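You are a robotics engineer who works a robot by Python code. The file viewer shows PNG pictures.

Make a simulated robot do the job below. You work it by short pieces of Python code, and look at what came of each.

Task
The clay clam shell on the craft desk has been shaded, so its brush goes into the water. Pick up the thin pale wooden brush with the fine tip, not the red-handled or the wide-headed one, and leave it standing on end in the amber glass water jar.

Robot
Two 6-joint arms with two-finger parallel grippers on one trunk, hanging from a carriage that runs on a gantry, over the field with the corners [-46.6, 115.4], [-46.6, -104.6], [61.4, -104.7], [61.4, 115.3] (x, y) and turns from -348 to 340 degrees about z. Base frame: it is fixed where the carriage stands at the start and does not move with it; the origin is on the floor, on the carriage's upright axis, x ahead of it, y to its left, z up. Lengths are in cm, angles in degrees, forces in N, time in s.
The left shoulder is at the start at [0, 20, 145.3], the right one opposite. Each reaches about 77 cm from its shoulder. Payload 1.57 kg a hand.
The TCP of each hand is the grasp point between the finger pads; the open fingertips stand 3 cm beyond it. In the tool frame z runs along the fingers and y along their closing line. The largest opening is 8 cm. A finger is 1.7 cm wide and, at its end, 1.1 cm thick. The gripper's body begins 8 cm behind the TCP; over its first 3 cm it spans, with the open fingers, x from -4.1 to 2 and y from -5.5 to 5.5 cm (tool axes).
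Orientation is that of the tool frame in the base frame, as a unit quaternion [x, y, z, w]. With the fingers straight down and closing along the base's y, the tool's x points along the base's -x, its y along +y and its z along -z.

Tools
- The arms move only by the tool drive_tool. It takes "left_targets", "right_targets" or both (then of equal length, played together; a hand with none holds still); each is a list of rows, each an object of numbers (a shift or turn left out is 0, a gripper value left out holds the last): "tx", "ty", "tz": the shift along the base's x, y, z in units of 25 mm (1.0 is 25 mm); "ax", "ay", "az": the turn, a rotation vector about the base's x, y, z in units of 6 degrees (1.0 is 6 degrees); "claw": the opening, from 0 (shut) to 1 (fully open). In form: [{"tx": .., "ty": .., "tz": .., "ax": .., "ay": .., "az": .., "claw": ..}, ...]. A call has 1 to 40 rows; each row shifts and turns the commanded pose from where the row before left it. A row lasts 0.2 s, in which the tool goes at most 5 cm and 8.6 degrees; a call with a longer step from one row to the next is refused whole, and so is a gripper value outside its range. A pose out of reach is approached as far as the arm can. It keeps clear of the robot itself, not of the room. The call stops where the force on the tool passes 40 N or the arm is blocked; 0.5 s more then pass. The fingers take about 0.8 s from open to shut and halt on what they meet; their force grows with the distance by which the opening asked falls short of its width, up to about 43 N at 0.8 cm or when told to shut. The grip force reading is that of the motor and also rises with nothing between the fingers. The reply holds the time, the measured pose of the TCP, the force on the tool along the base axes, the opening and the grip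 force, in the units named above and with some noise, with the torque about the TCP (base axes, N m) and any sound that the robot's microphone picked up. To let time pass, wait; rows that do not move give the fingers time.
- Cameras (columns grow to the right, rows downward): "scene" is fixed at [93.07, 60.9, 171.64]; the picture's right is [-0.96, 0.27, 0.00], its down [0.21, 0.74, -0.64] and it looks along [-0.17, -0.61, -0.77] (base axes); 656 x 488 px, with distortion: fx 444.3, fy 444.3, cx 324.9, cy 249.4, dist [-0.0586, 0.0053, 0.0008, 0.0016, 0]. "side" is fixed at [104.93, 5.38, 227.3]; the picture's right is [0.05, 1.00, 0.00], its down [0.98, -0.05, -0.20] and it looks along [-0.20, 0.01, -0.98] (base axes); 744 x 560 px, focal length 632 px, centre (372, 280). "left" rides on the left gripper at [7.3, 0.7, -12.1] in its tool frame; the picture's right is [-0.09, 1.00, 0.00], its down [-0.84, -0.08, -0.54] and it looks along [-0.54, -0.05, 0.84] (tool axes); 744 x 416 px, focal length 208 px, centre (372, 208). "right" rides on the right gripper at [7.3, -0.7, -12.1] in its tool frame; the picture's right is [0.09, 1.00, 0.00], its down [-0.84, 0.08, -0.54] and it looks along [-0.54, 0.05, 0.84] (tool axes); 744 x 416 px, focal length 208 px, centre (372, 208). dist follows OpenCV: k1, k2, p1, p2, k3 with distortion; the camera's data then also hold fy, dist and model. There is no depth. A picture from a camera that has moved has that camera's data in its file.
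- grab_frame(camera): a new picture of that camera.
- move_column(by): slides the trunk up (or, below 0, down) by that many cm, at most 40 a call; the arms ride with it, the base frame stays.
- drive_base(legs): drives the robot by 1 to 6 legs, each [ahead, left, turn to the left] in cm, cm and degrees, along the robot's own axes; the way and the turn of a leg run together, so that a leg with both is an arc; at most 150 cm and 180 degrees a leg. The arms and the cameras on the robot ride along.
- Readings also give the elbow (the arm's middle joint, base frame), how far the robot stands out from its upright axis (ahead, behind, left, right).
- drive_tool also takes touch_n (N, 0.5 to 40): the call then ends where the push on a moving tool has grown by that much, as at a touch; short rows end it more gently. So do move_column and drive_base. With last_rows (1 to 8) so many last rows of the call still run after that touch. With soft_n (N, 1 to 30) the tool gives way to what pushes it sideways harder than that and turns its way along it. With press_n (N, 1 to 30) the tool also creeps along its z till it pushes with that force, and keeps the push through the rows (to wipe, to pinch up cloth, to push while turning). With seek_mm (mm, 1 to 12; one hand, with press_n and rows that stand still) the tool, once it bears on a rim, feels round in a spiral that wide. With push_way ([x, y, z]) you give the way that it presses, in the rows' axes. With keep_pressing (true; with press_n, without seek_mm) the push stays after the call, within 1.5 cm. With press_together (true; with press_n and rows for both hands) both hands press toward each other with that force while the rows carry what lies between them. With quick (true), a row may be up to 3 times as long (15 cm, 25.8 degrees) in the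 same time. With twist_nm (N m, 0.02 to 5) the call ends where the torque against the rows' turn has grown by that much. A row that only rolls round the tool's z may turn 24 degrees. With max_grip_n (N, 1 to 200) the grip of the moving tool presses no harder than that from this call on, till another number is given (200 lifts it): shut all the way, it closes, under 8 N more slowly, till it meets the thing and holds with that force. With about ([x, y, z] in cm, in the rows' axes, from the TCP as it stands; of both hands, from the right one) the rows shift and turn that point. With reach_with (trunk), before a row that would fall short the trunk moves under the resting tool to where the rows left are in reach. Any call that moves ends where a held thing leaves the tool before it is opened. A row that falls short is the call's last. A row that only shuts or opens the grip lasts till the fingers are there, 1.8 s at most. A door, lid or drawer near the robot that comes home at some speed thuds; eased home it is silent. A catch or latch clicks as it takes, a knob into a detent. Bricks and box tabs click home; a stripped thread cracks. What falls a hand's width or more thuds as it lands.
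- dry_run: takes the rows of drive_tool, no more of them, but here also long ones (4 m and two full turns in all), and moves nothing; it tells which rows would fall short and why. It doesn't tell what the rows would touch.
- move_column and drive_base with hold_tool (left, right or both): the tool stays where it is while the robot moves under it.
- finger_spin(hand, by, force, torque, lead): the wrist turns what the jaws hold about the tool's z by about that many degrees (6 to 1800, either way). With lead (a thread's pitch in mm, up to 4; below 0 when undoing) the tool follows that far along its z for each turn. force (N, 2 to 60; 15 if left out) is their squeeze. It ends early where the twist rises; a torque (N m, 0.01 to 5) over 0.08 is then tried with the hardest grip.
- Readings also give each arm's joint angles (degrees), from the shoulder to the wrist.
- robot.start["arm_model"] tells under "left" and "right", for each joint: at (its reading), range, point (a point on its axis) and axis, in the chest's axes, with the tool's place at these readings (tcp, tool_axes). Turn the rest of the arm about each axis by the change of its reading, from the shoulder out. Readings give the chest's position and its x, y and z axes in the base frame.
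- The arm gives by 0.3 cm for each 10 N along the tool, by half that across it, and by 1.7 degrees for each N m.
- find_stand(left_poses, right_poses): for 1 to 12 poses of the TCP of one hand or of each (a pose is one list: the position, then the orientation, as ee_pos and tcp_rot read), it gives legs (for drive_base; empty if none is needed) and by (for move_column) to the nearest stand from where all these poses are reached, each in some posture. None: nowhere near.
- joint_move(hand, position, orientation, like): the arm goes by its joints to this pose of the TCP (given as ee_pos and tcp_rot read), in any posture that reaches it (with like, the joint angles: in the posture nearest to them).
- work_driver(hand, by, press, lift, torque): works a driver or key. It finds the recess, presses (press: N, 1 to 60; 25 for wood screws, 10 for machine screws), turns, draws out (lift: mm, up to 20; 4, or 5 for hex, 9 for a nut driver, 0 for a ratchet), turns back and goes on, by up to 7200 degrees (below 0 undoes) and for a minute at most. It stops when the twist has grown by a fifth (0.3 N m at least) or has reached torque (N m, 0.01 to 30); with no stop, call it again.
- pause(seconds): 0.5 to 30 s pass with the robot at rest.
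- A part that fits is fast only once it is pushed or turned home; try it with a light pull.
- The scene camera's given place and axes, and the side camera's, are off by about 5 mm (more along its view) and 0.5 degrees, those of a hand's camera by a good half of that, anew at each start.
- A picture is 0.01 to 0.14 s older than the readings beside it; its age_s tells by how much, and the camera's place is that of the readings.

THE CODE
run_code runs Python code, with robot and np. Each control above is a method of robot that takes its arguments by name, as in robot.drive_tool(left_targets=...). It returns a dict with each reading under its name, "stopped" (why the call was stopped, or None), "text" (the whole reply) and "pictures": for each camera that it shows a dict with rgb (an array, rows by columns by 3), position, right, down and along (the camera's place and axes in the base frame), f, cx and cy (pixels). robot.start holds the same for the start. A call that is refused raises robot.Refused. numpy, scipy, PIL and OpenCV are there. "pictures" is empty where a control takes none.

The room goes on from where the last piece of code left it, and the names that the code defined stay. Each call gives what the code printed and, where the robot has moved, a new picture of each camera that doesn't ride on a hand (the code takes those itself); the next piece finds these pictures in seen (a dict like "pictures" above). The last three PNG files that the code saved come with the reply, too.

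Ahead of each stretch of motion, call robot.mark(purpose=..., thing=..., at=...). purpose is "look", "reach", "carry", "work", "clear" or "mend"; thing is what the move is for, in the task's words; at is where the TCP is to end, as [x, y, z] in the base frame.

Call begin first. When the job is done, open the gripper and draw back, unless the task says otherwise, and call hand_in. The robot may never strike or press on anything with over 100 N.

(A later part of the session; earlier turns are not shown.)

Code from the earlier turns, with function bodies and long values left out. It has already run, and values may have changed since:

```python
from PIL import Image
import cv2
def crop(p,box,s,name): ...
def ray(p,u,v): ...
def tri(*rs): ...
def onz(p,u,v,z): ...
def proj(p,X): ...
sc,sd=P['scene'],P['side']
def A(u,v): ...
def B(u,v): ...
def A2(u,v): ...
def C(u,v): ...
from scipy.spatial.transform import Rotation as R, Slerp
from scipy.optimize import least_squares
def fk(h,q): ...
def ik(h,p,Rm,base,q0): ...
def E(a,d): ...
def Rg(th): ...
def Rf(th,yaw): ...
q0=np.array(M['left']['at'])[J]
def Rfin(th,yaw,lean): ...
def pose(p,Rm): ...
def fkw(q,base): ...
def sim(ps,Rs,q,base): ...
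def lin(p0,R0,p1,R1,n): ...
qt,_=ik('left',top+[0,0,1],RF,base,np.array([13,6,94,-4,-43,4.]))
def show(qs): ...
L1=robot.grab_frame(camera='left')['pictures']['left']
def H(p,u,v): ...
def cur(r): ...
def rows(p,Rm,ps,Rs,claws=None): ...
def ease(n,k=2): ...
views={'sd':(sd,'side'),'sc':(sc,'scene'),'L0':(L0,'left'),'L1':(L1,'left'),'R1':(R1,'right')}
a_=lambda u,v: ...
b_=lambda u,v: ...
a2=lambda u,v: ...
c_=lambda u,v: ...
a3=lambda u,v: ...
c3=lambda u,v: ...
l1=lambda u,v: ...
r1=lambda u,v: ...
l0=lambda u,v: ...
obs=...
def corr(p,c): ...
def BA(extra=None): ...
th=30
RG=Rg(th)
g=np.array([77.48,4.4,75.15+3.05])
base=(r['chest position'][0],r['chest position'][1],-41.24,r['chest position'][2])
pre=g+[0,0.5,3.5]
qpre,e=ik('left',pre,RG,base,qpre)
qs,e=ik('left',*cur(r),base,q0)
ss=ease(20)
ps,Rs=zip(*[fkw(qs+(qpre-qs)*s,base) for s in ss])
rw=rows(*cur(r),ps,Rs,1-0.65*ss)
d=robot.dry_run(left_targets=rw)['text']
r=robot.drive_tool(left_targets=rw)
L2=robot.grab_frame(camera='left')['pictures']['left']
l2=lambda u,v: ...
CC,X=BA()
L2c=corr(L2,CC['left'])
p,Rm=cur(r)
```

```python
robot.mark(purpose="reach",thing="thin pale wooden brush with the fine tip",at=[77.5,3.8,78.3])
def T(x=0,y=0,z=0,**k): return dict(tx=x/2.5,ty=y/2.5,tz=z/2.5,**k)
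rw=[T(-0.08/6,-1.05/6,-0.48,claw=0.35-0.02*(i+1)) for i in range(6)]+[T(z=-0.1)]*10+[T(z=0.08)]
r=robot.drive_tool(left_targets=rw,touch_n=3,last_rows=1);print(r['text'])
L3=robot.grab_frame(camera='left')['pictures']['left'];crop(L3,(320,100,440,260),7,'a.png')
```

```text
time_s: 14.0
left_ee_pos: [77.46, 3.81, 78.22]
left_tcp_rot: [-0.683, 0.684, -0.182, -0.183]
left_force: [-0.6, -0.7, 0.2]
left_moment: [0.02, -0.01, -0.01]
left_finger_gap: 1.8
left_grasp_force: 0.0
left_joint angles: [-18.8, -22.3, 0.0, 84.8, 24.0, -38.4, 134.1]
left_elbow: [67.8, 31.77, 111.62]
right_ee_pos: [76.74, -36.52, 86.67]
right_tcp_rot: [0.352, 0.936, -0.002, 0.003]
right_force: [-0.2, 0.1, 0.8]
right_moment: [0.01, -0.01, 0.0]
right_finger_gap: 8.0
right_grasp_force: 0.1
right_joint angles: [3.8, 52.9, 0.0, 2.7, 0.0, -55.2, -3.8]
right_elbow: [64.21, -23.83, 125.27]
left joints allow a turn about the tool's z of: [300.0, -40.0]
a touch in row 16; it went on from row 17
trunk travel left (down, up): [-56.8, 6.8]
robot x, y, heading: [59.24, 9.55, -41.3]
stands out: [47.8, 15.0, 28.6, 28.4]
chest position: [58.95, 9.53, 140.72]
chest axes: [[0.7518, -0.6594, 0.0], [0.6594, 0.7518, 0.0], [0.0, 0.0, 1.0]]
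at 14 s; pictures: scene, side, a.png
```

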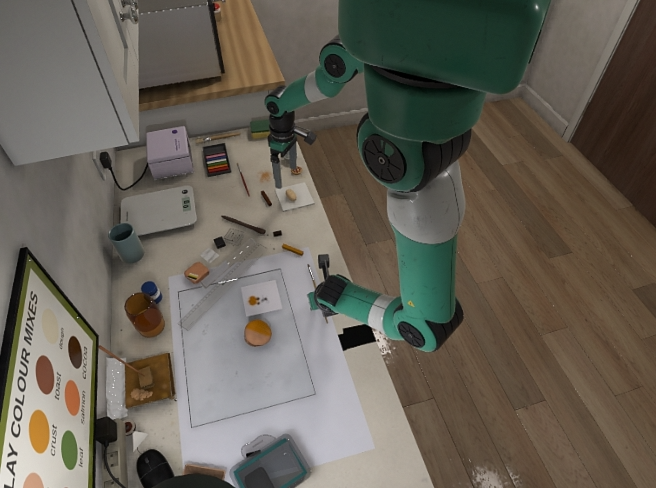

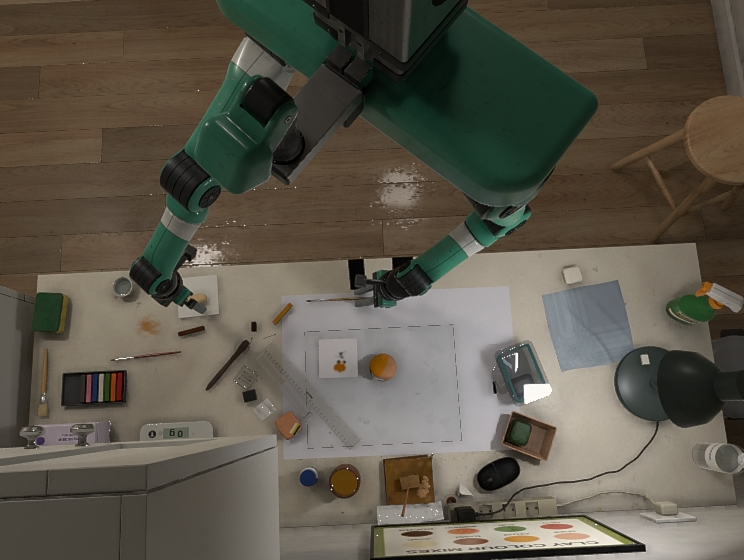

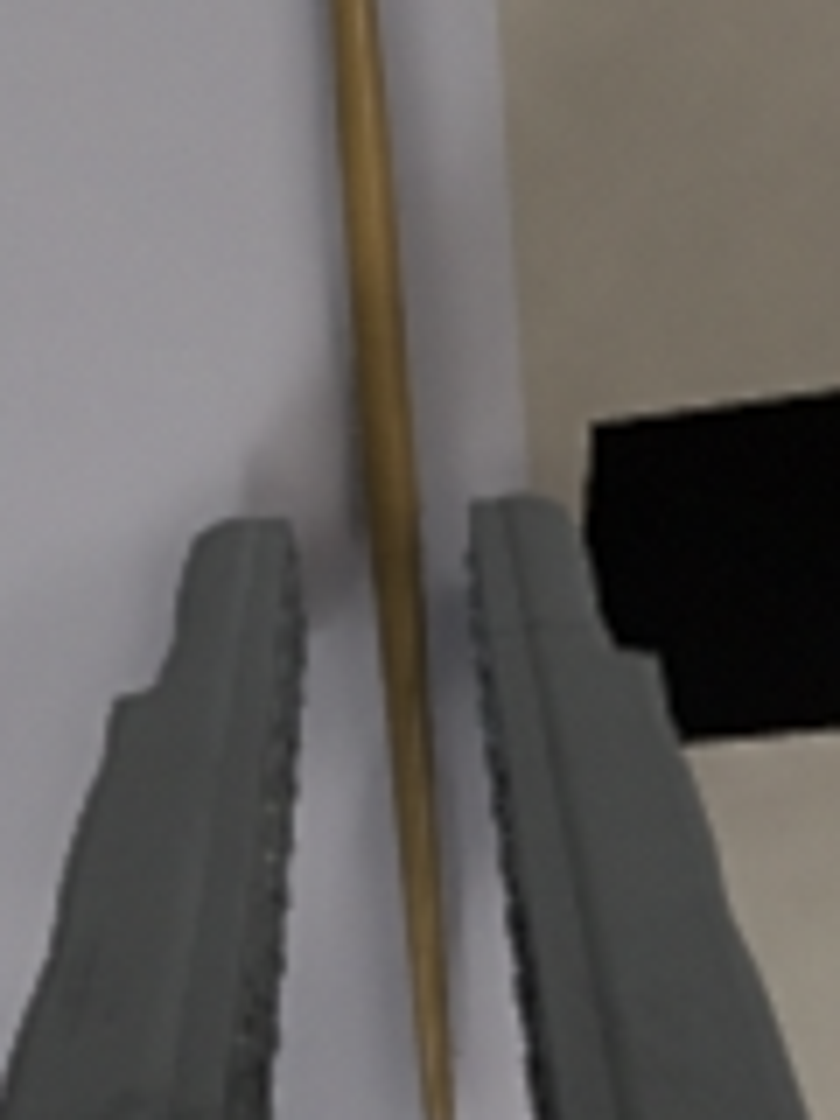

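```python
r=robot.drive_tool(left_targets=[dict(claw=0)],max_grip_n=20);print(r['text'][:330])
pg,Rgr=cur(r)
L4=robot.grab_frame(camera='left')['pictures']['left'];crop(L4,(300,0,460,260),4,'a.png')
```

```text
time_s: 15.8
left_ee_pos: [77.45, 3.81, 78.23]
left_tcp_rot: [-0.683, 0.684, -0.182, -0.183]
left_force: [0.0, -0.3, 0.9]
left_mean force: [-0.07, -0.13, -0.1]
left_moment: [-0.01, -0.01, 0.0]
left_finger_gap: 0.42
left_grasp_force: 22.3
left_joint angles: [-18.8, -22.4, 0.0, 84.8, 24.0, -38.4, 134.2]
left_elbow: [67.8, 31.77, 1
at 16 s; pictures: scene, side, a.png
```

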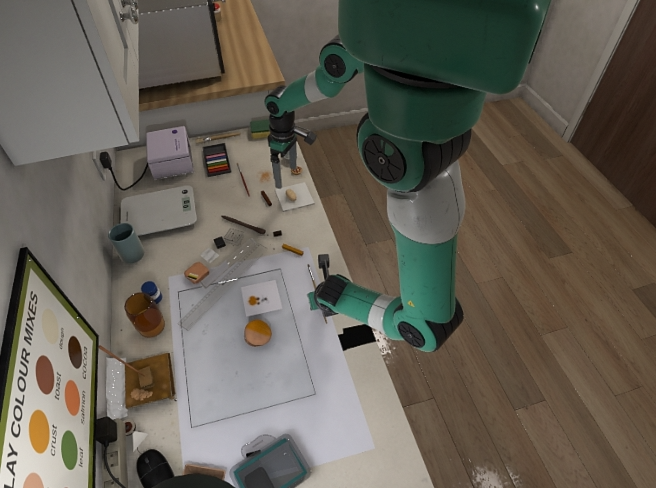

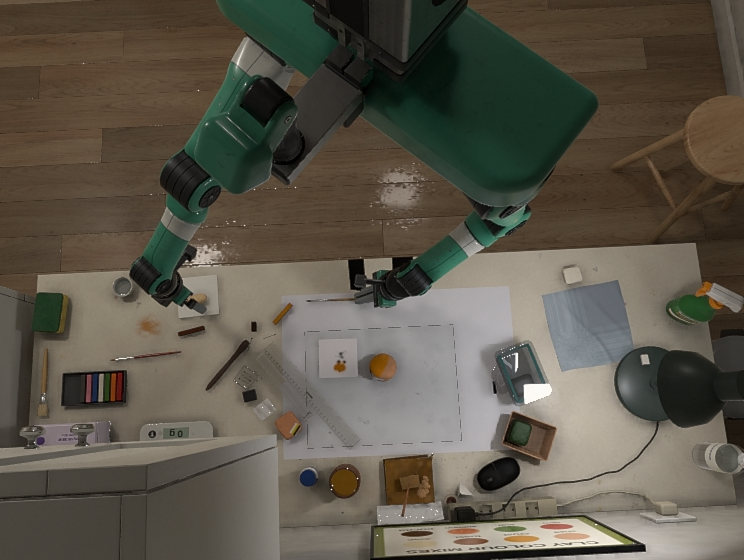

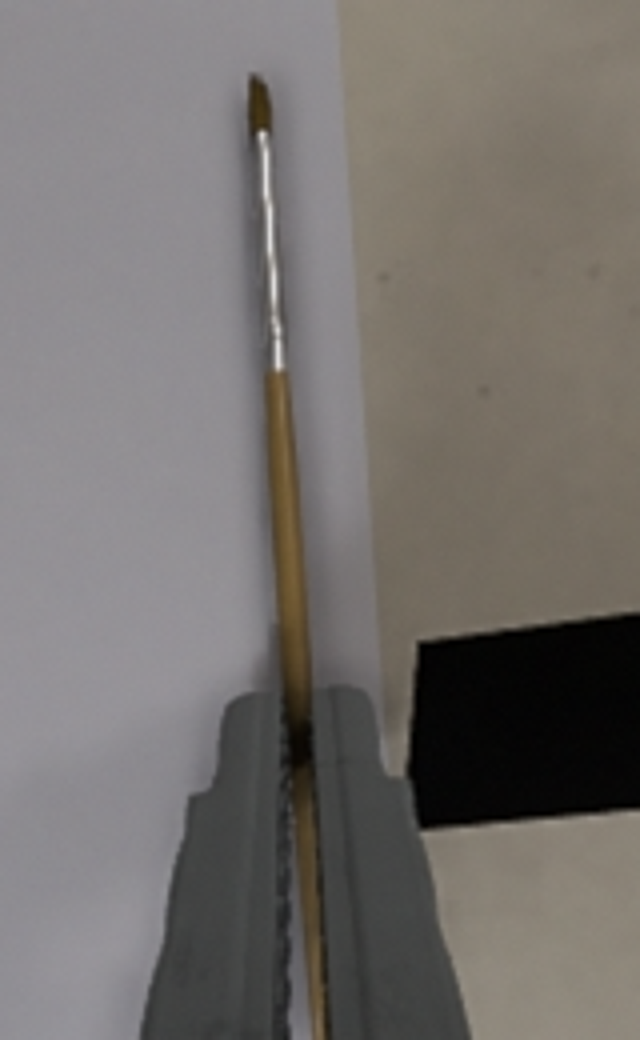

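```python
tipT=Rgr.T@(onz(corr(L4,CC['left']),300+257/4,73/4,75.7)-pg);endT=Rgr.T@(np.array([77.45,9.0,75.6])-pg);print(tipT,endT)
rim=X['rim'].copy()
RF=Rfin(th,-29,1);top=rim+[0,0,2.2]-RF@tipT
qg,_=ik('left',pg,Rgr,base,qpre);ql,e=ik('left',pg+[0,0,4.5],Rgr,base,qg);print(ql,e)
qt,e=ik('left',top,RF,base,qt);print(qt,e)
qm=(ql+qt)/2+np.array([2,0,9,0,-1,0])
ss=ease(21)
qs=[(1-s)**2*ql+2*s*(1-s)*qm+s*s*qt for s in ss];show(qs)
sim(*lin(top,RF,top-[0,0,12.6],RF,4),qt,base)
ps,Rs=zip(*[fkw(q,base) for q in qs])
lift=[T(z=.6),T(z=1.3),T(z=1.5),T(z=1.1)]
carry=rows(pg+[0,0,4.5],Rgr,ps,Rs)
print(robot.dry_run(left_targets=lift+carry+[T(z=-2.1)]*6)['text'])
```

```text
[10.64 -0.12  9.04] [-5.81  0.01 -0.31]
[-19.24 -26.73 100.08  19.27 -48.45 140.75] 1.3095963869380699e-06
[ 12.05  10.51  92.09  -0.25 -43.59   0.28] 5.329752606415234e-07
[78.1  3.3 83. ] [-19. -26. 100.  19. -48. 138.] ftip [78.2  1.7 80.5] tip [ 77.9 -10.5  80.6] cam [77.   3.1 97.1]
[79.5  2.2 83.7] [-17. -25. 101.  18. -48. 133.] ftip [79.7  0.7 81.1] tip [ 78.7 -11.5  81.5] cam [77.4  2.4 97.7]
[81.7  0.8 84.7] [-16. -23. 101.  17. -48. 126.] ftip [81.9 -0.8 82.2] tip [ 80.  -12.9  82.6] cam [78.1  1.5 98.3]
[83.8 -0.4 85.7] [-14. -21. 101.  16. -48. 119.] ftip [84.3 -2.  83.2] tip [ 81.3 -13.9  83.5] cam [78.8  0.8 98.8]
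[86.  -1.4 86.7] [-12. -19. 101.  15. -48. 111.] ftip [86.6 -3.1 84.3] tip [ 82.8 -14.8  84.2] cam [79.7  0.2 99.2]
[88.3 -2.3 87.7] [-10. -17. 101.  14. -48. 104.] ftip [89.  -4.  85.4] tip [ 84.4 -15.3  84.8] cam [80.7 -0.3 99.5]
[90.5 -3.  88.8] [ -8. -15. 101.  13. -47.  96.] ftip [91.3 -4.8 86.5] tip [ 86.1 -15.7  85.1] cam [81.8 -0.6 99.7]
[92.7 -3.5 89.9] [ -7. -13. 101.  12. -47.  89.] ftip [93.7 -5.3 87.7] tip [ 87.9 -15.9  85.4] cam [83.  -0.8 99.8]
[94.9 -4.  90.9] [ -5. -11. 101.  11. -47.  82.] ftip [96.1 -5.7 88.8] tip [ 89.9 -15.8  85.5] cam [84.3 -0.9 99.8]
[97.1 -4.2 92. ] [ -3.  -9. 101.  10. -47.  74.] ftip [98.4 -6.  89.9] tip [ 92.1 -15.5  85.6] cam [85.8 -0.8 99.7]
[99.3 -4.4 93.1] [ -2.  -7. 100.   9. -46.  67.] ftip [100.7  -6.1  91. ] tip [ 94.4 -15.1  85.5] cam [87.4 -0.6 99.7]
[101.5  -4.4  94.1] [ -0.  -5. 100.   8. -46.  59.] ftip [103.   -6.1  92.1] tip [ 96.9 -14.4  85.5] cam [89.1 -0.2 99.6]
[103.6  -4.3  95.1] [  1.  -3.  99.   7. -46.  52.] ftip [105.2  -5.9  93.2] tip [ 99.5 -13.4  85.5] cam [91.   0.2 99.6]
[105.7  -4.   96.2] [  3.  -1.  99.   6. -46.  45.] ftip [107.4  -5.7  94.3] tip [102.1 -12.3  85.5] cam [92.9  0.8 99.6]
[107.8  -3.7  97.2] [  5.   1.  98.   5. -45.  37.] ftip [109.6  -5.3  95.4] tip [104.9 -11.   85.6] cam [94.9  1.5 99.7]
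[109.8  -3.3  98.1] [  6.   3.  97.   4. -45.  30.] ftip [111.7  -4.8  96.4] tip [107.8  -9.5  85.8] cam [96.9  2.4 99.9]
[111.7  -2.7  99.1] [  8.   5.  96.   3. -45.  22.] ftip [113.7  -4.2  97.4] tip [110.7  -7.8  86.1] cam [ 99.    3.4 100.2]
[113.6  -2.1 100. ] [  9.   7.  95.   2. -44.  15.] ftip [115.7  -3.5  98.4] tip [113.6  -6.   86.6] cam [101.1   4.4 100.6]
[115.5  -1.4 101. ] [ 11.   9.  93.   1. -44.   8.] ftip [117.7  -2.7  99.4] tip [116.4  -4.   87.3] cam [103.2   5.6 101.2]
[116.7  -0.9 101.5] [ 12.  10.  93.   0. -44.   3.] ftip [119.   -2.2 100. ] tip [118.3  -2.6  87.8] cam [104.6   6.4 101.6]
[117.3  -0.7 101.8] [ 12.  11.  92.  -0. -44.   0.] ftip [119.6  -1.9 100.3] tip [119.3  -1.9  88.1] cam [105.3   6.8 101.8]
[117.3  -0.7  98.7] [ 12.  10.  85.  -0. -36.   0.] 0.0 tip [119.3  -1.9  84.9]
[117.3  -0.7  95.5] [ 12.  11.  76.  -0. -28.   0.] 0.0 tip [119.3  -1.9  81.8]
[117.3  -0.7  92.4] [ 12.  13.  65.  -1. -19.   1.] 0.0 tip [119.3  -1.9  78.6]
[117.3  -0.7  89.2] [12. 17. 51. -1. -9.  1.] 0.0 tip [119.3  -1.9  75.5]
max step 2.7292786085566565 7.735297253792144
every row is in reach
at 16 s; pictures: scene, side
```

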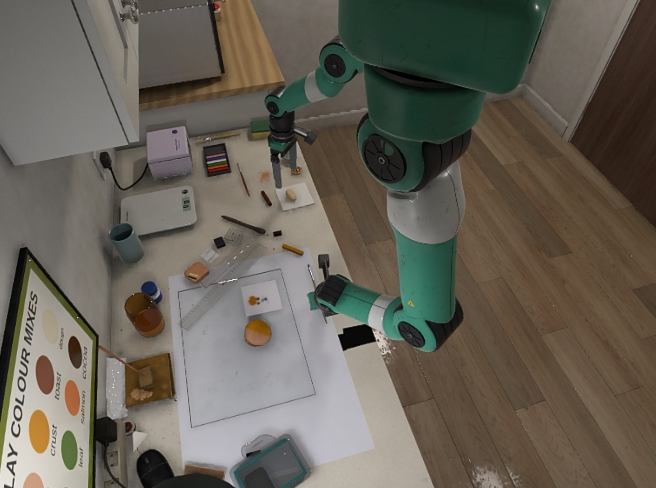

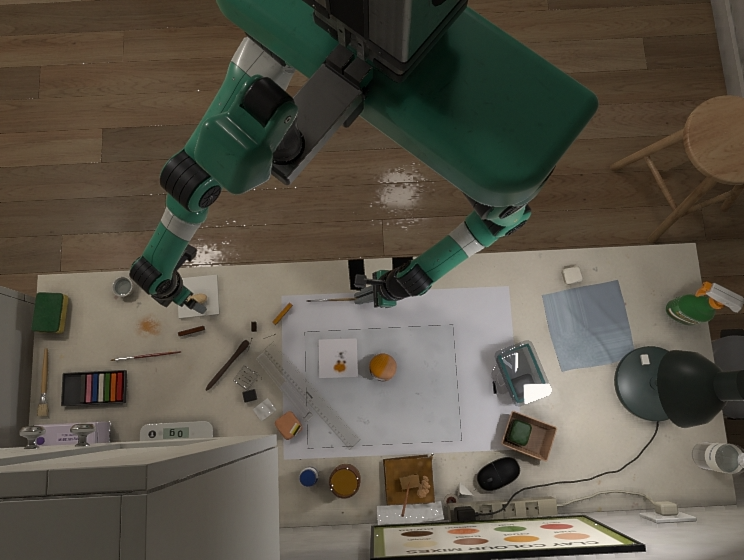

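```python
top=rim+[0,0,2.7]-RF@tipT;qt,e=ik('left',top,RF,base,qt)
qm=(ql+qt)/2+np.array([3,0,12,0,-1,0])
qs=[(1-s)**2*ql+2*s*(1-s)*qm+s*s*qt for s in ss];show(qs[-5:])
ps,Rs=zip(*[fkw(q,base) for q in qs]);carry=rows(pg+[0,0,4.5],Rgr,ps,Rs)
robot.mark(purpose="carry",thing="thin pale wooden brush into the amber glass water jar",at=[float(top[0]),float(top[1]),89.6])
r=robot.drive_tool(left_targets=lift);print(r['stopped'],r['left_finger_gap'],r['left_ee_pos'])
L5=robot.grab_frame(camera='left')['pictures']['left'];crop(L5,(300,0,460,260),4,'a.png')
def tippx(L):
    a=L['rgb'][0:60,352:378].astype(float);m=(a[...,0]-a[...,2]>14)&(a.sum(2)<260);ys,xs=np.nonzero(m);return (ys.min(),ys.mean(),xs.mean()+352,len(ys)) if len(ys) else None
t4,t5=tippx(L4),tippx(L5);print(t4,t5)
if r['stopped'] is None and r['left_finger_gap']>0.3 and t5 and abs(t5[1]-t4[1])<10:
    r=robot.drive_tool(left_targets=carry);print(r['text'])
    L6=robot.grab_frame(camera='left')['pictures']['left'];crop(L6,(0,0,744,416),2,'b.png')
```

```text
[112.   -2.7 100.1] [  8.   5.  97.   3. -46.  22.] ftip [114.   -4.1  98.5] tip [111.1  -7.8  87.2] cam [ 99.2   3.4 101. ]
[113.8  -2.1 100.9] [  9.   7.  96.   2. -45.  15.] ftip [115.9  -3.4  99.3] tip [113.9  -6.   87.5] cam [101.3   4.5 101.3]
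[115.6  -1.4 101.6] [ 11.   9.  95.   1. -45.   8.] ftip [117.8  -2.7 100.1] tip [116.6  -4.   88. ] cam [103.3   5.6 101.8]
[116.8  -0.9 102.1] [ 12.  10.  94.   0. -45.   3.] ftip [119.   -2.2 100.6] tip [118.4  -2.6  88.3] cam [104.6   6.4 102.1]
[117.3  -0.7 102.3] [ 12.  11.  93.  -0. -45.   0.] ftip [119.6  -1.9 100.8] tip [119.3  -1.9  88.6] cam [105.3   6.8 102.3]
max step 2.928779559354566 7.8491717898812325
None 0.42 [77.58, 4.07, 82.7]
(np.int64(20), np.float64(26.29850746268657), np.float64(364.3731343283582), 67) (np.int64(1), np.float64(16.669565217391305), np.float64(358.05652173913046), 230)
time_s: 21.9
left_ee_pos: [117.32, -0.56, 102.17]
left_tcp_rot: [0.214, 0.844, -0.123, 0.476]
left_force: [0.8, 0.5, 0.2]
left_moment: [0.02, -0.01, 0.02]
left_finger_gap: 0.42
left_grasp_force: 22.7
left_joint angles: [12.0, 10.3, 0.0, 93.1, -0.5, -44.5, 0.8]
left_elbow: [79.73, 20.14, 111.73]
right_ee_pos: [76.74, -36.52, 86.67]
right_tcp_rot: [0.353, 0.936, -0.002, 0.004]
right_force: [0.5, -0.6, 0.0]
right_moment: [0.0, 0.01, 0.01]
right_finger_gap: 8.0
right_grasp_force: 0.0
right_joint angles: [3.8, 52.9, 0.0, 2.7, 0.0, -55.2, -3.8]
right_elbow: [64.21, -23.83, 125.27]
left joints allow a turn about the tool's z of: [170.0, -170.0]
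trunk travel left (down, up): [-56.8, 6.8]
robot x, y, heading: [59.24, 9.55, -41.3]
stands out: [53.7, 9.4, 33.6, 28.4]
chest position: [58.95, 9.53, 140.72]
chest axes: [[0.7518, -0.6594, 0.0], [0.6594, 0.7518, 0.0], [0.0, 0.0, 1.0]]
at 22 s; pictures: scene, side, a.png, b.png
```

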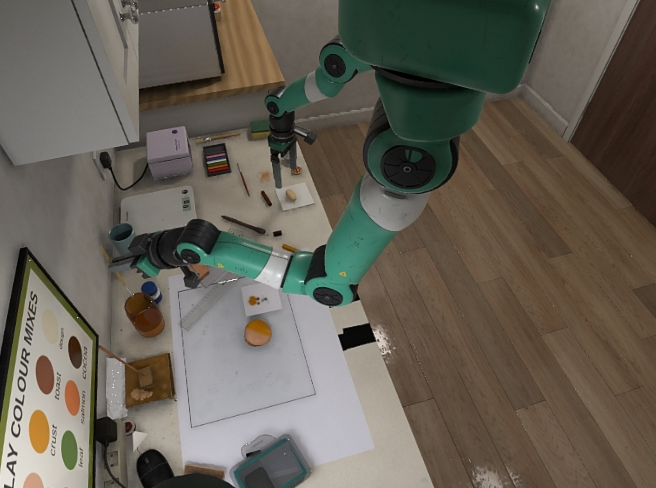

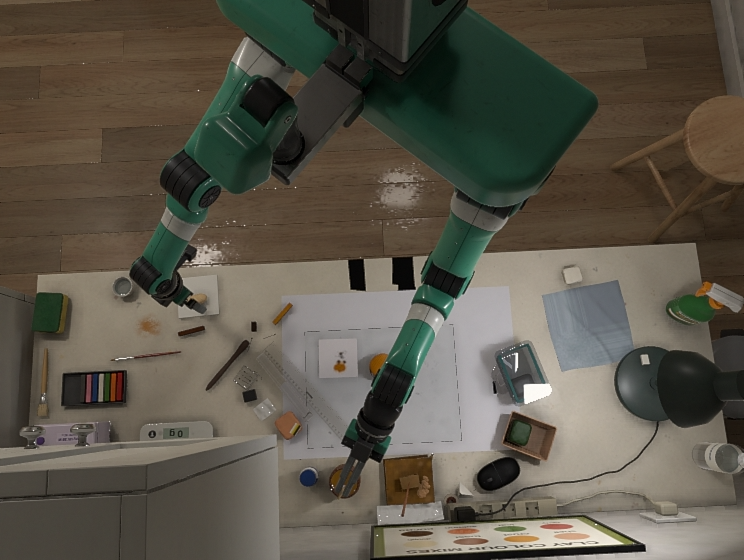

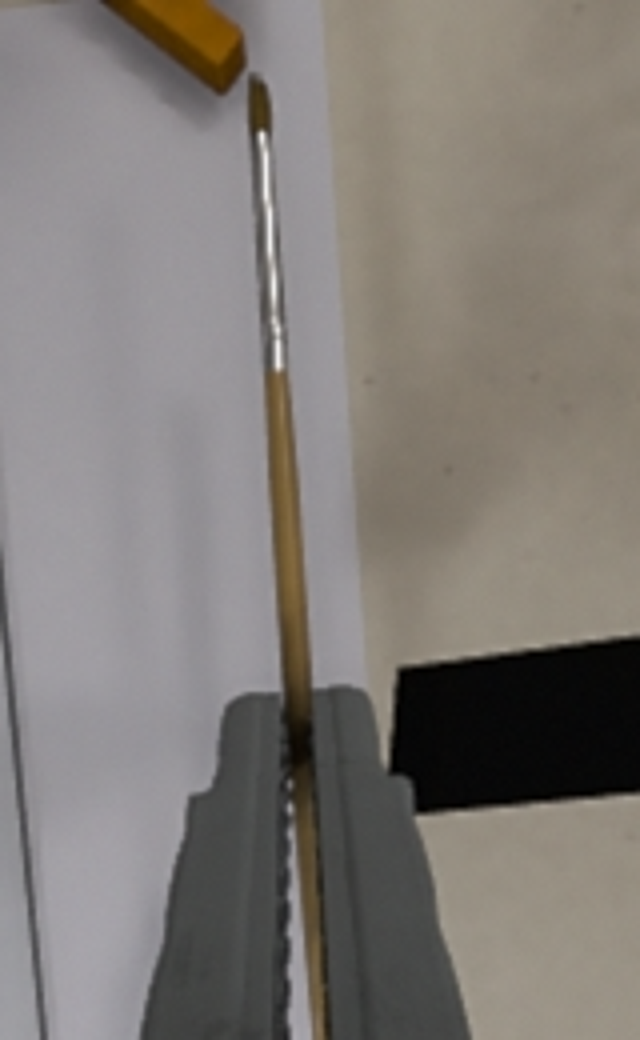

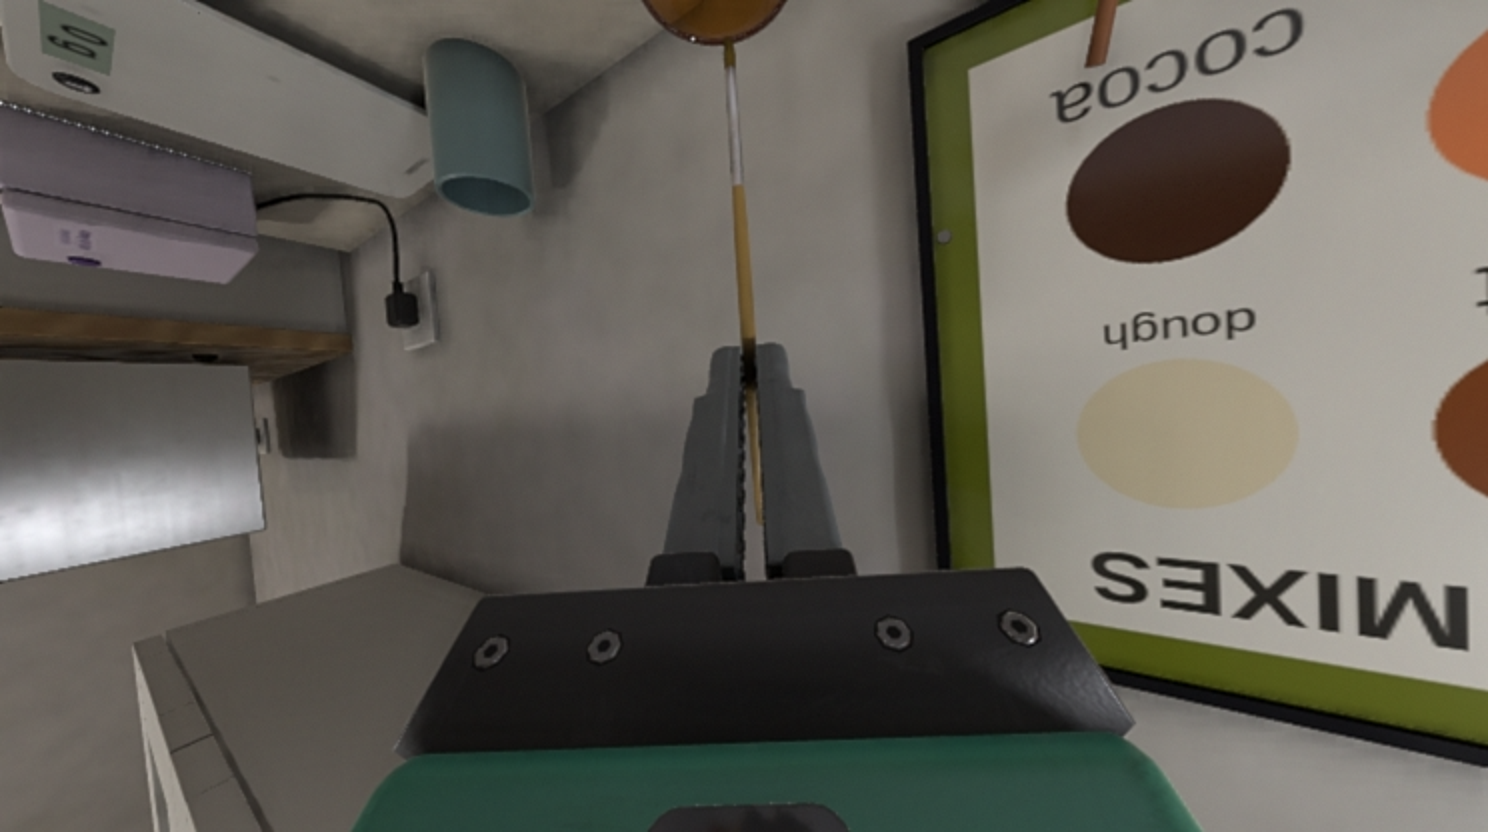

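```python
p,Rm=cur(r);tip=p+Rm@tipT;print('tip',tip)
L6c=corr(L6,CC['left'])
pts=np.array([onz(L6c,u/2,v/2,rim[2]) for u,v in[(643,2),(663,27),(690,42),(715,46),(745,40),(770,22),(786,2)]]);print(pts)
s=least_squares(lambda c:np.linalg.norm(pts[:,:2]-c[:2],axis=1)-c[2],[119,-2,3]);print(s.x)
def over(pic,box,k,name,circles,points):
    im=np.array(Image.fromarray(pic['rgb']).crop(box).resize(((box[2]-box[0])*k,(box[3]-box[1])*k),Image.BICUBIC))
    for c,rad in circles:
        for a in np.linspace(0,2*np.pi,24,endpoint=False):
            u=(proj(pic,c+rad*np.array([np.cos(a),np.sin(a),0]))-box[:2])*k;cv2.circle(im,(int(u[0]),int(u[1])),2,(0,255,0),-1)
    for c in points:
        u=(proj(pic,c)-box[:2])*k;cv2.circle(im,(int(u[0]),int(u[1])),5,(0,255,255),1)
    Image.fromarray(im).save(name)
over(corr(seen['scene'],CC['scene']),(90,235,190,345),9,'a.png',[(rim,3.1),(np.r_[rim[:2],75.3],3.5)],[tip,p+Rm@endT])
```

```text
tip [119.21  -1.78  88.39]
[[118.56  -5.11  85.86]
 [119.87  -5.22  85.86]
 [121.14  -4.75  85.86]
 [121.98  -3.96  85.86]
 [122.54  -2.67  85.86]
 [122.42  -1.32  85.86]
 [122.    -0.35  85.86]]
[119.47  -2.15   3.09]
at 22 s; pictures: a.png
```

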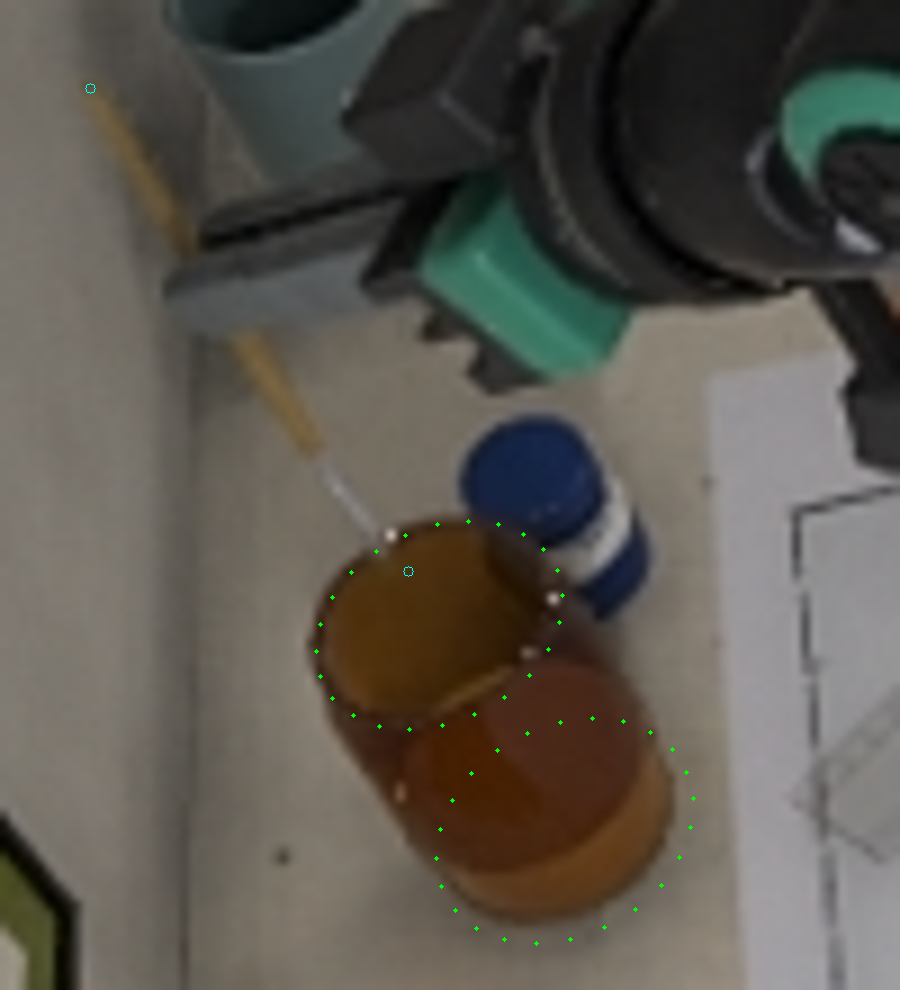

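```python
cen=np.array([119.38,-2.0]);fw=np.array([np.cos(np.radians(-29)),np.sin(np.radians(-29)),0])
tip1=np.r_[cen,77.0]-0.4*fw
ss=ease(11)
Rs=[R.from_rotvec(np.radians(9*s**1.5)*np.cross([0,0,1],fw)).as_matrix()@Rm for s in ss]
ps=[tip+(tip1-tip)*s-Rk@tipT for s,Rk in zip(ss,Rs)]
sim(ps+[ps[-1]-[0,0,1.4]],Rs+[Rs[-1]],qt,base)
rw=rows(p,Rm,ps,Rs);d=robot.dry_run(left_targets=rw+[T(z=-1.4)])['text'];print(d)
assert 'every row' in d
robot.mark(purpose="carry",thing="thin pale wooden brush into the amber glass water jar",at=[float(x) for x in ps[-1]-[0,0,1]])
r=robot.drive_tool(left_targets=rw);print(r['text'][:300],r['stopped'])
L7=robot.grab_frame(camera='left')['pictures']['left'];p,Rm=cur(r);print(p+Rm@tipT)
over(corr(L7,CC['left']),(270,0,470,260),4,'a.png',[(np.r_[cen,85.86],3.1),(np.r_[cen,75.3],3.1)],[p+Rm@tipT])
```

```text
[117.3  -0.6 101.8] [ 12.  10.  92.  -1. -44.   1.] 0.0 tip [119.2  -1.8  88. ]
[117.4  -0.6 100.9] [ 12.  11.  90.  -1. -42.   1.] 0.0 tip [119.2  -1.8  87.1]
[117.5  -0.7  99.7] [ 12.  11.  87.  -1. -40.   1.] 0.0 tip [119.2  -1.8  85.9]
[117.6  -0.8  98.4] [ 12.  12.  84.  -1. -38.   1.] 0.0 tip [119.1  -1.8  84.6]
[117.8  -0.9  97.2] [ 12.  13.  80.  -1. -36.   1.] 0.0 tip [119.1  -1.8  83.3]
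[118.  -1.  96.] [ 12.  14.  76.  -1. -35.   1.] 0.0 tip [119.1  -1.8  82.1]
[118.2  -1.2  94.7] [ 12.  15.  72.  -1. -33.   1.] 0.0 tip [119.1  -1.8  80.8]
[118.5  -1.3  93.5] [ 12.  17.  67.  -1. -32.   1.] 0.0 tip [119.1  -1.8  79.5]
[118.8  -1.5  92.2] [ 12.  19.  62.  -1. -30.   2.] 0.0 tip [119.   -1.8  78.3]
[119.   -1.6  91.4] [ 12.  21.  58.  -1. -28.   2.] 0.0 tip [119.   -1.8  77.4]
[119.1  -1.6  91. ] [ 12.  22.  56.  -1. -28.   2.] 0.0 tip [119.   -1.8  77. ]
[119.1  -1.6  89.6] [ 12.  23.  49.  -1. -23.   2.] 0.0 tip [119.   -1.8  75.6]
max step 1.2914033209885503 1.3690526068391264
every row is in reach
time_s: 24.8
left_ee_pos: [119.07, -1.68, 91.0]
left_tcp_rot: [0.225, 0.879, -0.106, 0.406]
left_force: [-0.3, 0.2, -1.0]
left_moment: [-0.03, 0.0, -0.02]
left_finger_gap: 0.42
left_grasp_force: 22.8
left_joint angles: [11.9, 21.7, 0.0, 56.1, -0.6, -28.1, 1.0]
left_elbow: [84.58, 17.34, 114.13]
righ None
[118.98  -1.82  77.04]
at 25 s; pictures: scene, side, a.png
```

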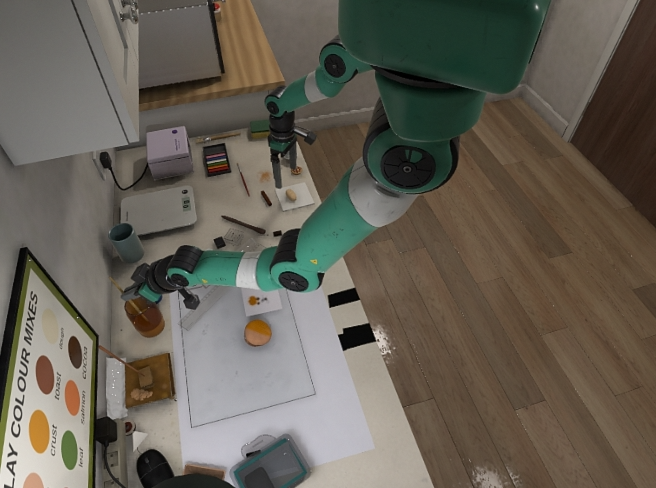

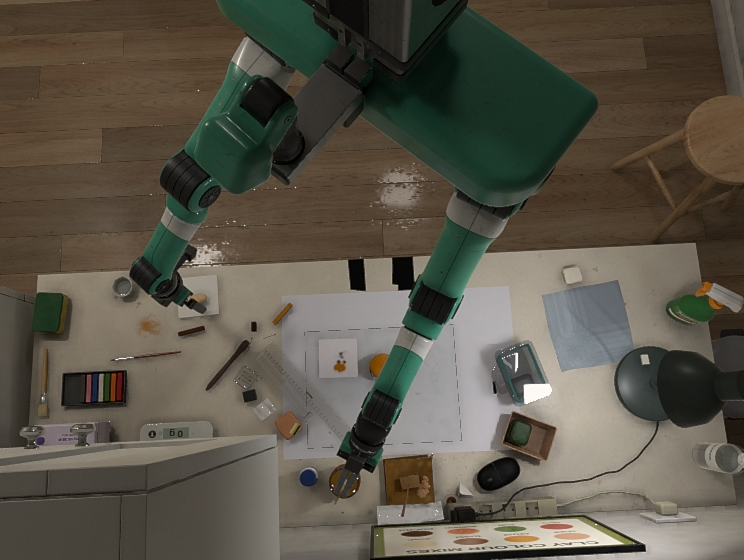

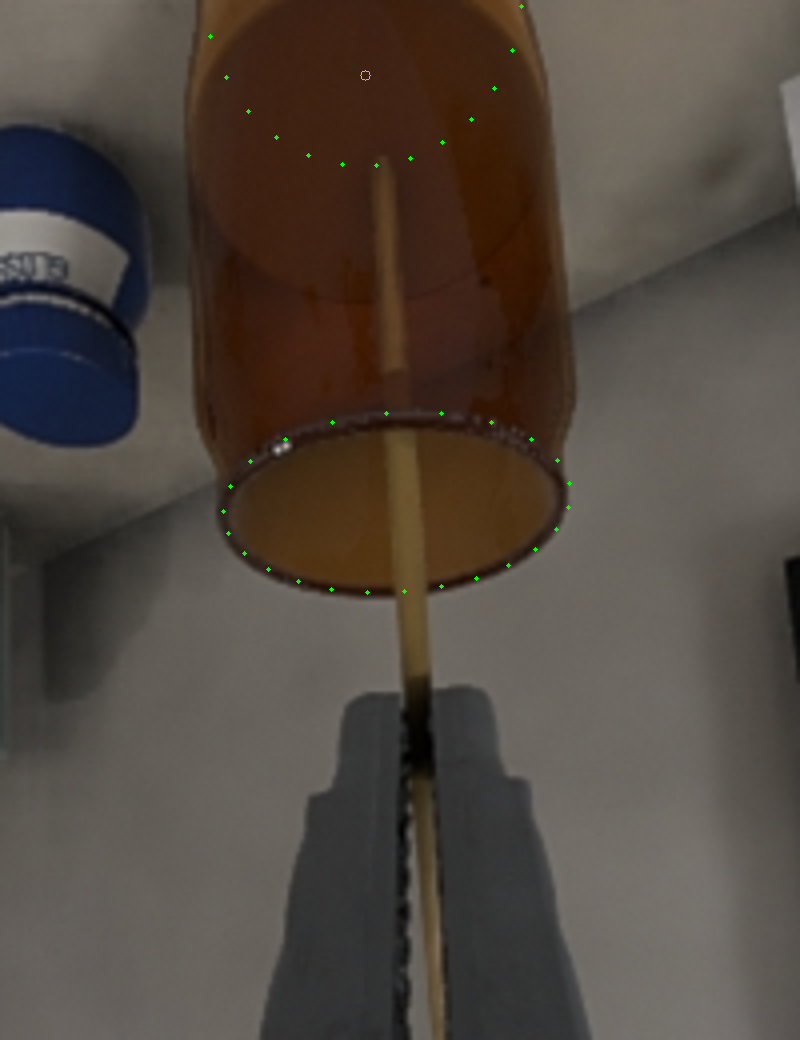

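```python
r=robot.drive_tool(left_targets=[T(z=-0.14)]*10,touch_n=1.8);print(r['text'][:300],r['stopped'])
L8=robot.grab_frame(camera='left')['pictures']['left'];p,Rm=cur(r);print(p+Rm@tipT)
over(corr(L8,CC['left']),(270,0,470,280),4,'a.png',[(np.r_[cen,85.86],3.1)],[p+Rm@tipT])
```

```text
time_s: 27.2
left_ee_pos: [119.03, -1.64, 89.8]
left_tcp_rot: [0.226, 0.879, -0.107, 0.406]
left_force: [0.7, 0.9, 0.8]
left_moment: [0.0, -0.02, -0.02]
left_finger_gap: 0.42
left_grasp_force: 23.0
left_joint angles: [12.0, 23.4, 0.0, 49.9, -0.6, -23.7, 1.0]
left_elbow: [85.33, 17.05, 114.32]
right_ None
[118.94  -1.8   75.84]
at 27 s; pictures: scene, side, a.png
```

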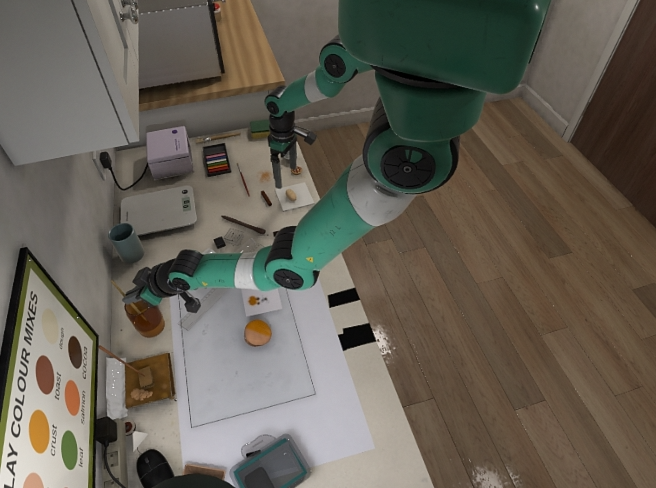

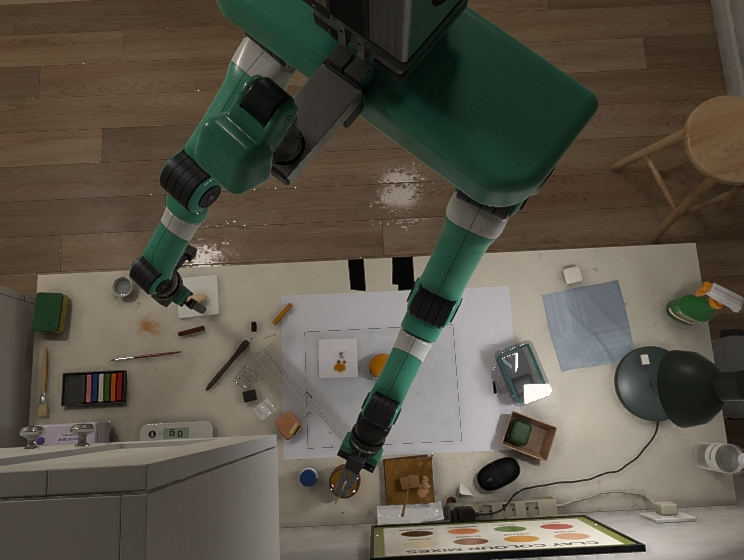

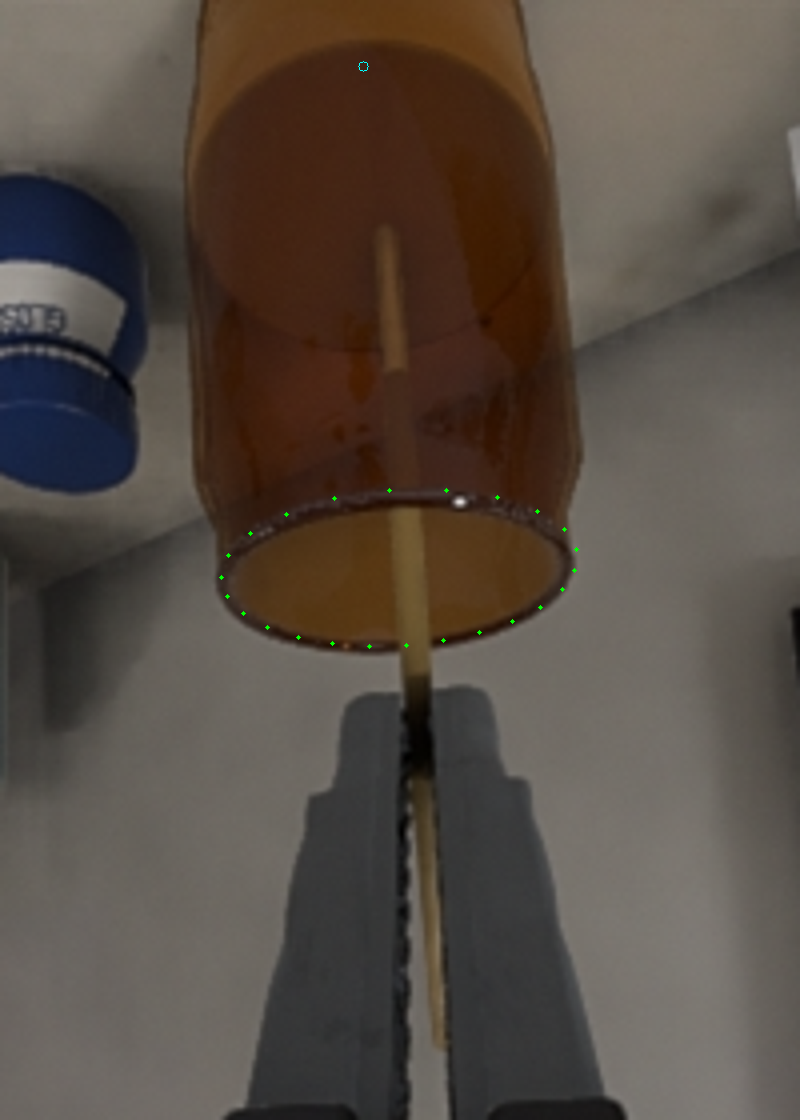

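```python
print([l for l in r['text'].split('\n') if 'touch' in l])
back=-15*fw+np.array([0,0,4.5]);ss=ease(8)
ps=[p+back*s for s in ss];sim(ps[-1:],[Rm],qt,base)
rw=[dict(claw=0.28),dict(claw=0.28)]+rows(p,Rm,ps,[Rm]*8,0.28+0.72*np.clip(ss,0,1))
d=robot.dry_run(left_targets=rw)['text'];print(d)
assert 'every row' in d
robot.mark(purpose="clear",thing="thin pale wooden brush standing in the amber glass water jar",at=[float(x) for x in ps[-1]])
r=robot.drive_tool(left_targets=rw);print(r['text'])
L9=robot.grab_frame(camera='left')['pictures']['left']
over(corr(L9,CC['left']),(270,40,470,300),4,'a.png',[(np.r_[cen,85.86],3.1)],[])
crop(robot.grab_frame(camera='scene')['pictures']['scene'],(90,250,210,370),8,'b.png')
```

```text
[]
[105.9   5.6  94.3] [ 12. -10. 105.  -0. -45.   0.] 0.0 tip [105.8   5.5  80.3]
max step 2.6100766272276394 0.0
every row is in reach
time_s: 29.9
left_ee_pos: [105.99, 5.6, 94.19]
left_tcp_rot: [0.226, 0.879, -0.105, 0.405]
left_force: [0.7, -0.1, 0.9]
left_moment: [0.02, 0.02, -0.02]
left_finger_gap: 8.0
left_grasp_force: 0.0
left_joint angles: [11.5, -10.2, 0.0, 104.3, -1.1, -44.5, 1.4]
left_elbow: [70.38, 25.37, 110.3]
right_ee_pos: [76.74, -36.52, 86.67]
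right_tcp_rot: [0.353, 0.936, -0.002, 0.003]
right_force: [-0.2, -0.4, 0.1]
right_moment: [0.0, -0.01, 0.04]
right_finger_gap: 8.0
right_grasp_force: 0.1
right_joint angles: [3.8, 52.9, 0.0, 2.7, 0.0, -55.2, -3.8]
right_elbow: [64.21, -23.83, 125.27]
left joints allow a turn about the tool's z of: [170.0, -170.0]
trunk travel left (down, up): [-56.8, 6.8]
robot x, y, heading: [59.24, 9.55, -41.3]
stands out: [47.8, 9.4, 33.6, 28.4]
chest position: [58.95, 9.53, 140.72]
chest axes: [[0.7518, -0.6594, 0.0], [0.6594, 0.7518, 0.0], [0.0, 0.0, 1.0]]
at 30 s; pictures: scene, side, a.png, b.png
```

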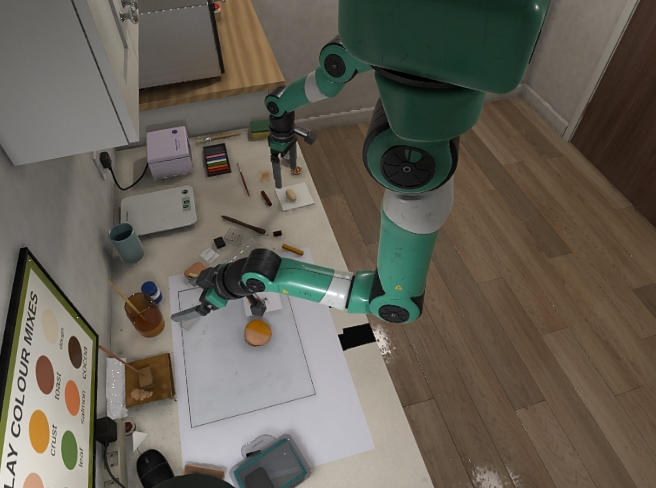

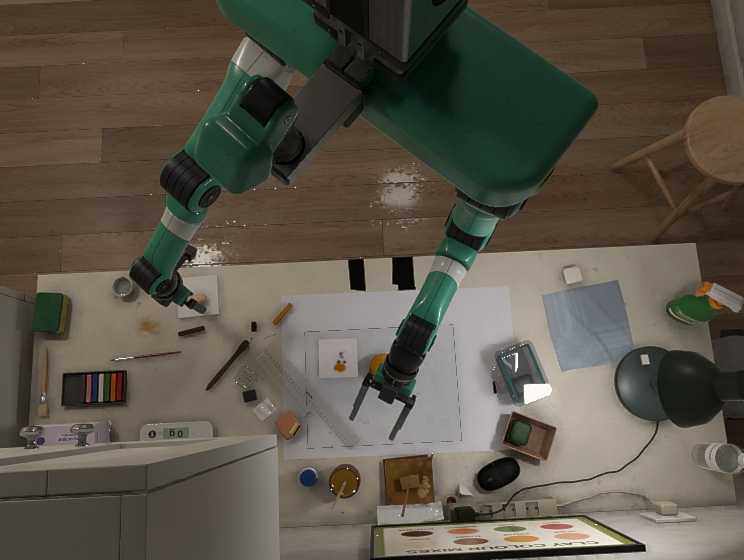

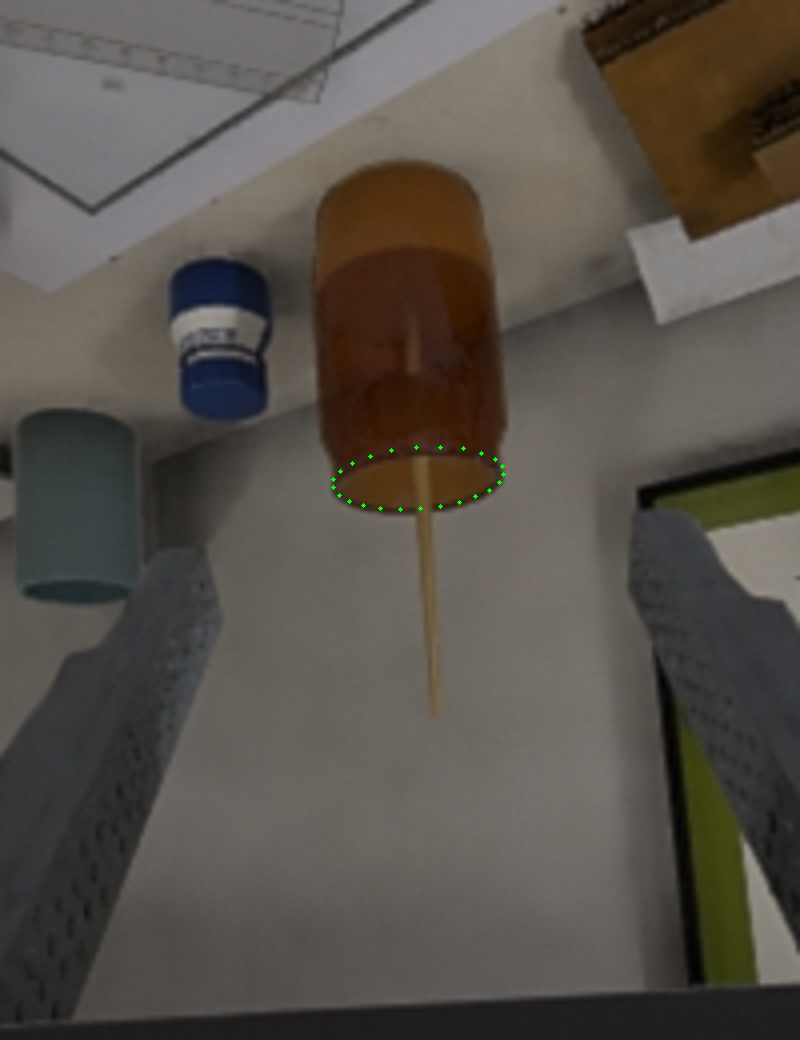

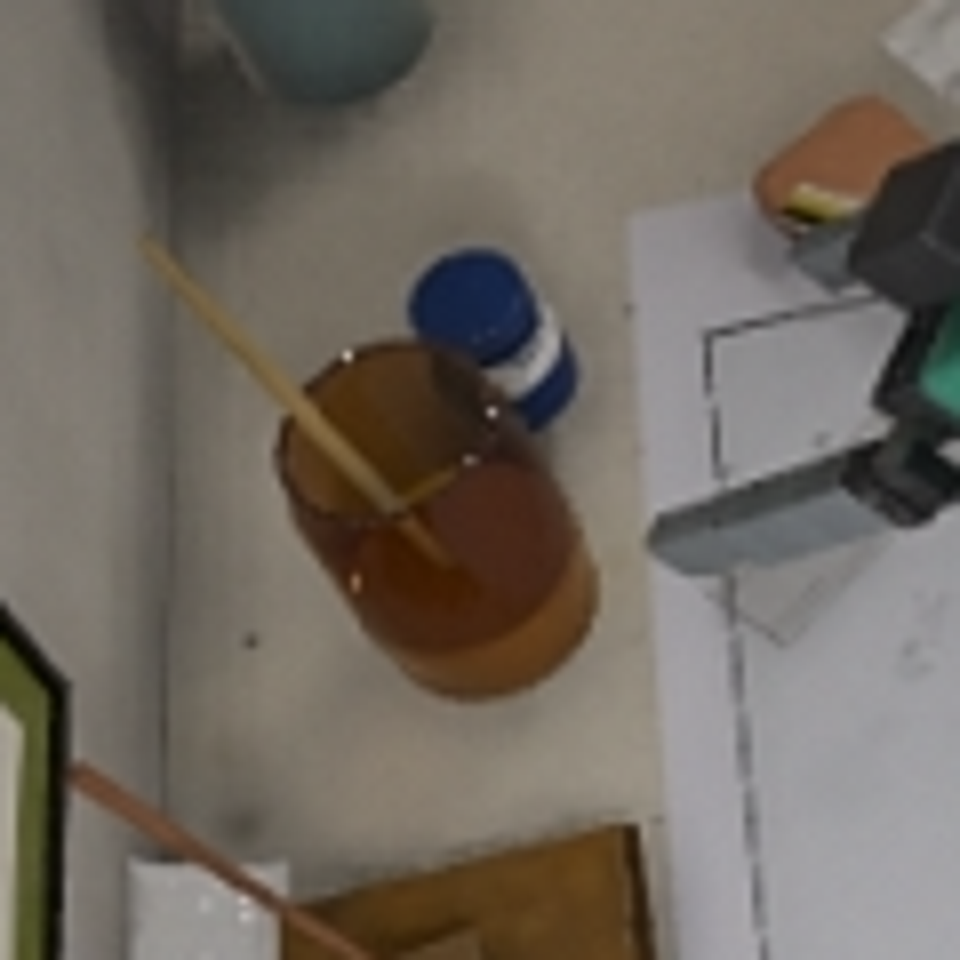

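```python
e=tri(ray(corr(sc,CC['scene']),90+141/8,250+236/8),ray(corr(L9,CC['left']),270+436/4,40+718/4));print(e)
v=e[0]-np.array([118.94,-1.8,75.8]);print('len',np.linalg.norm(v),'tilt',np.degrees(np.arccos(v[2]/np.linalg.norm(v))))
robot.pause(seconds=2)
crop(robot.grab_frame(camera='scene')['pictures']['scene'],(90,250,210,370),8,'b.png')
```

```text
(array([123.23,  -4.13,  94.16]), [0.05, 0.05])
len 18.99796304870604 tilt 14.890344579641198
at 32 s; pictures: scene, side, b.png
```

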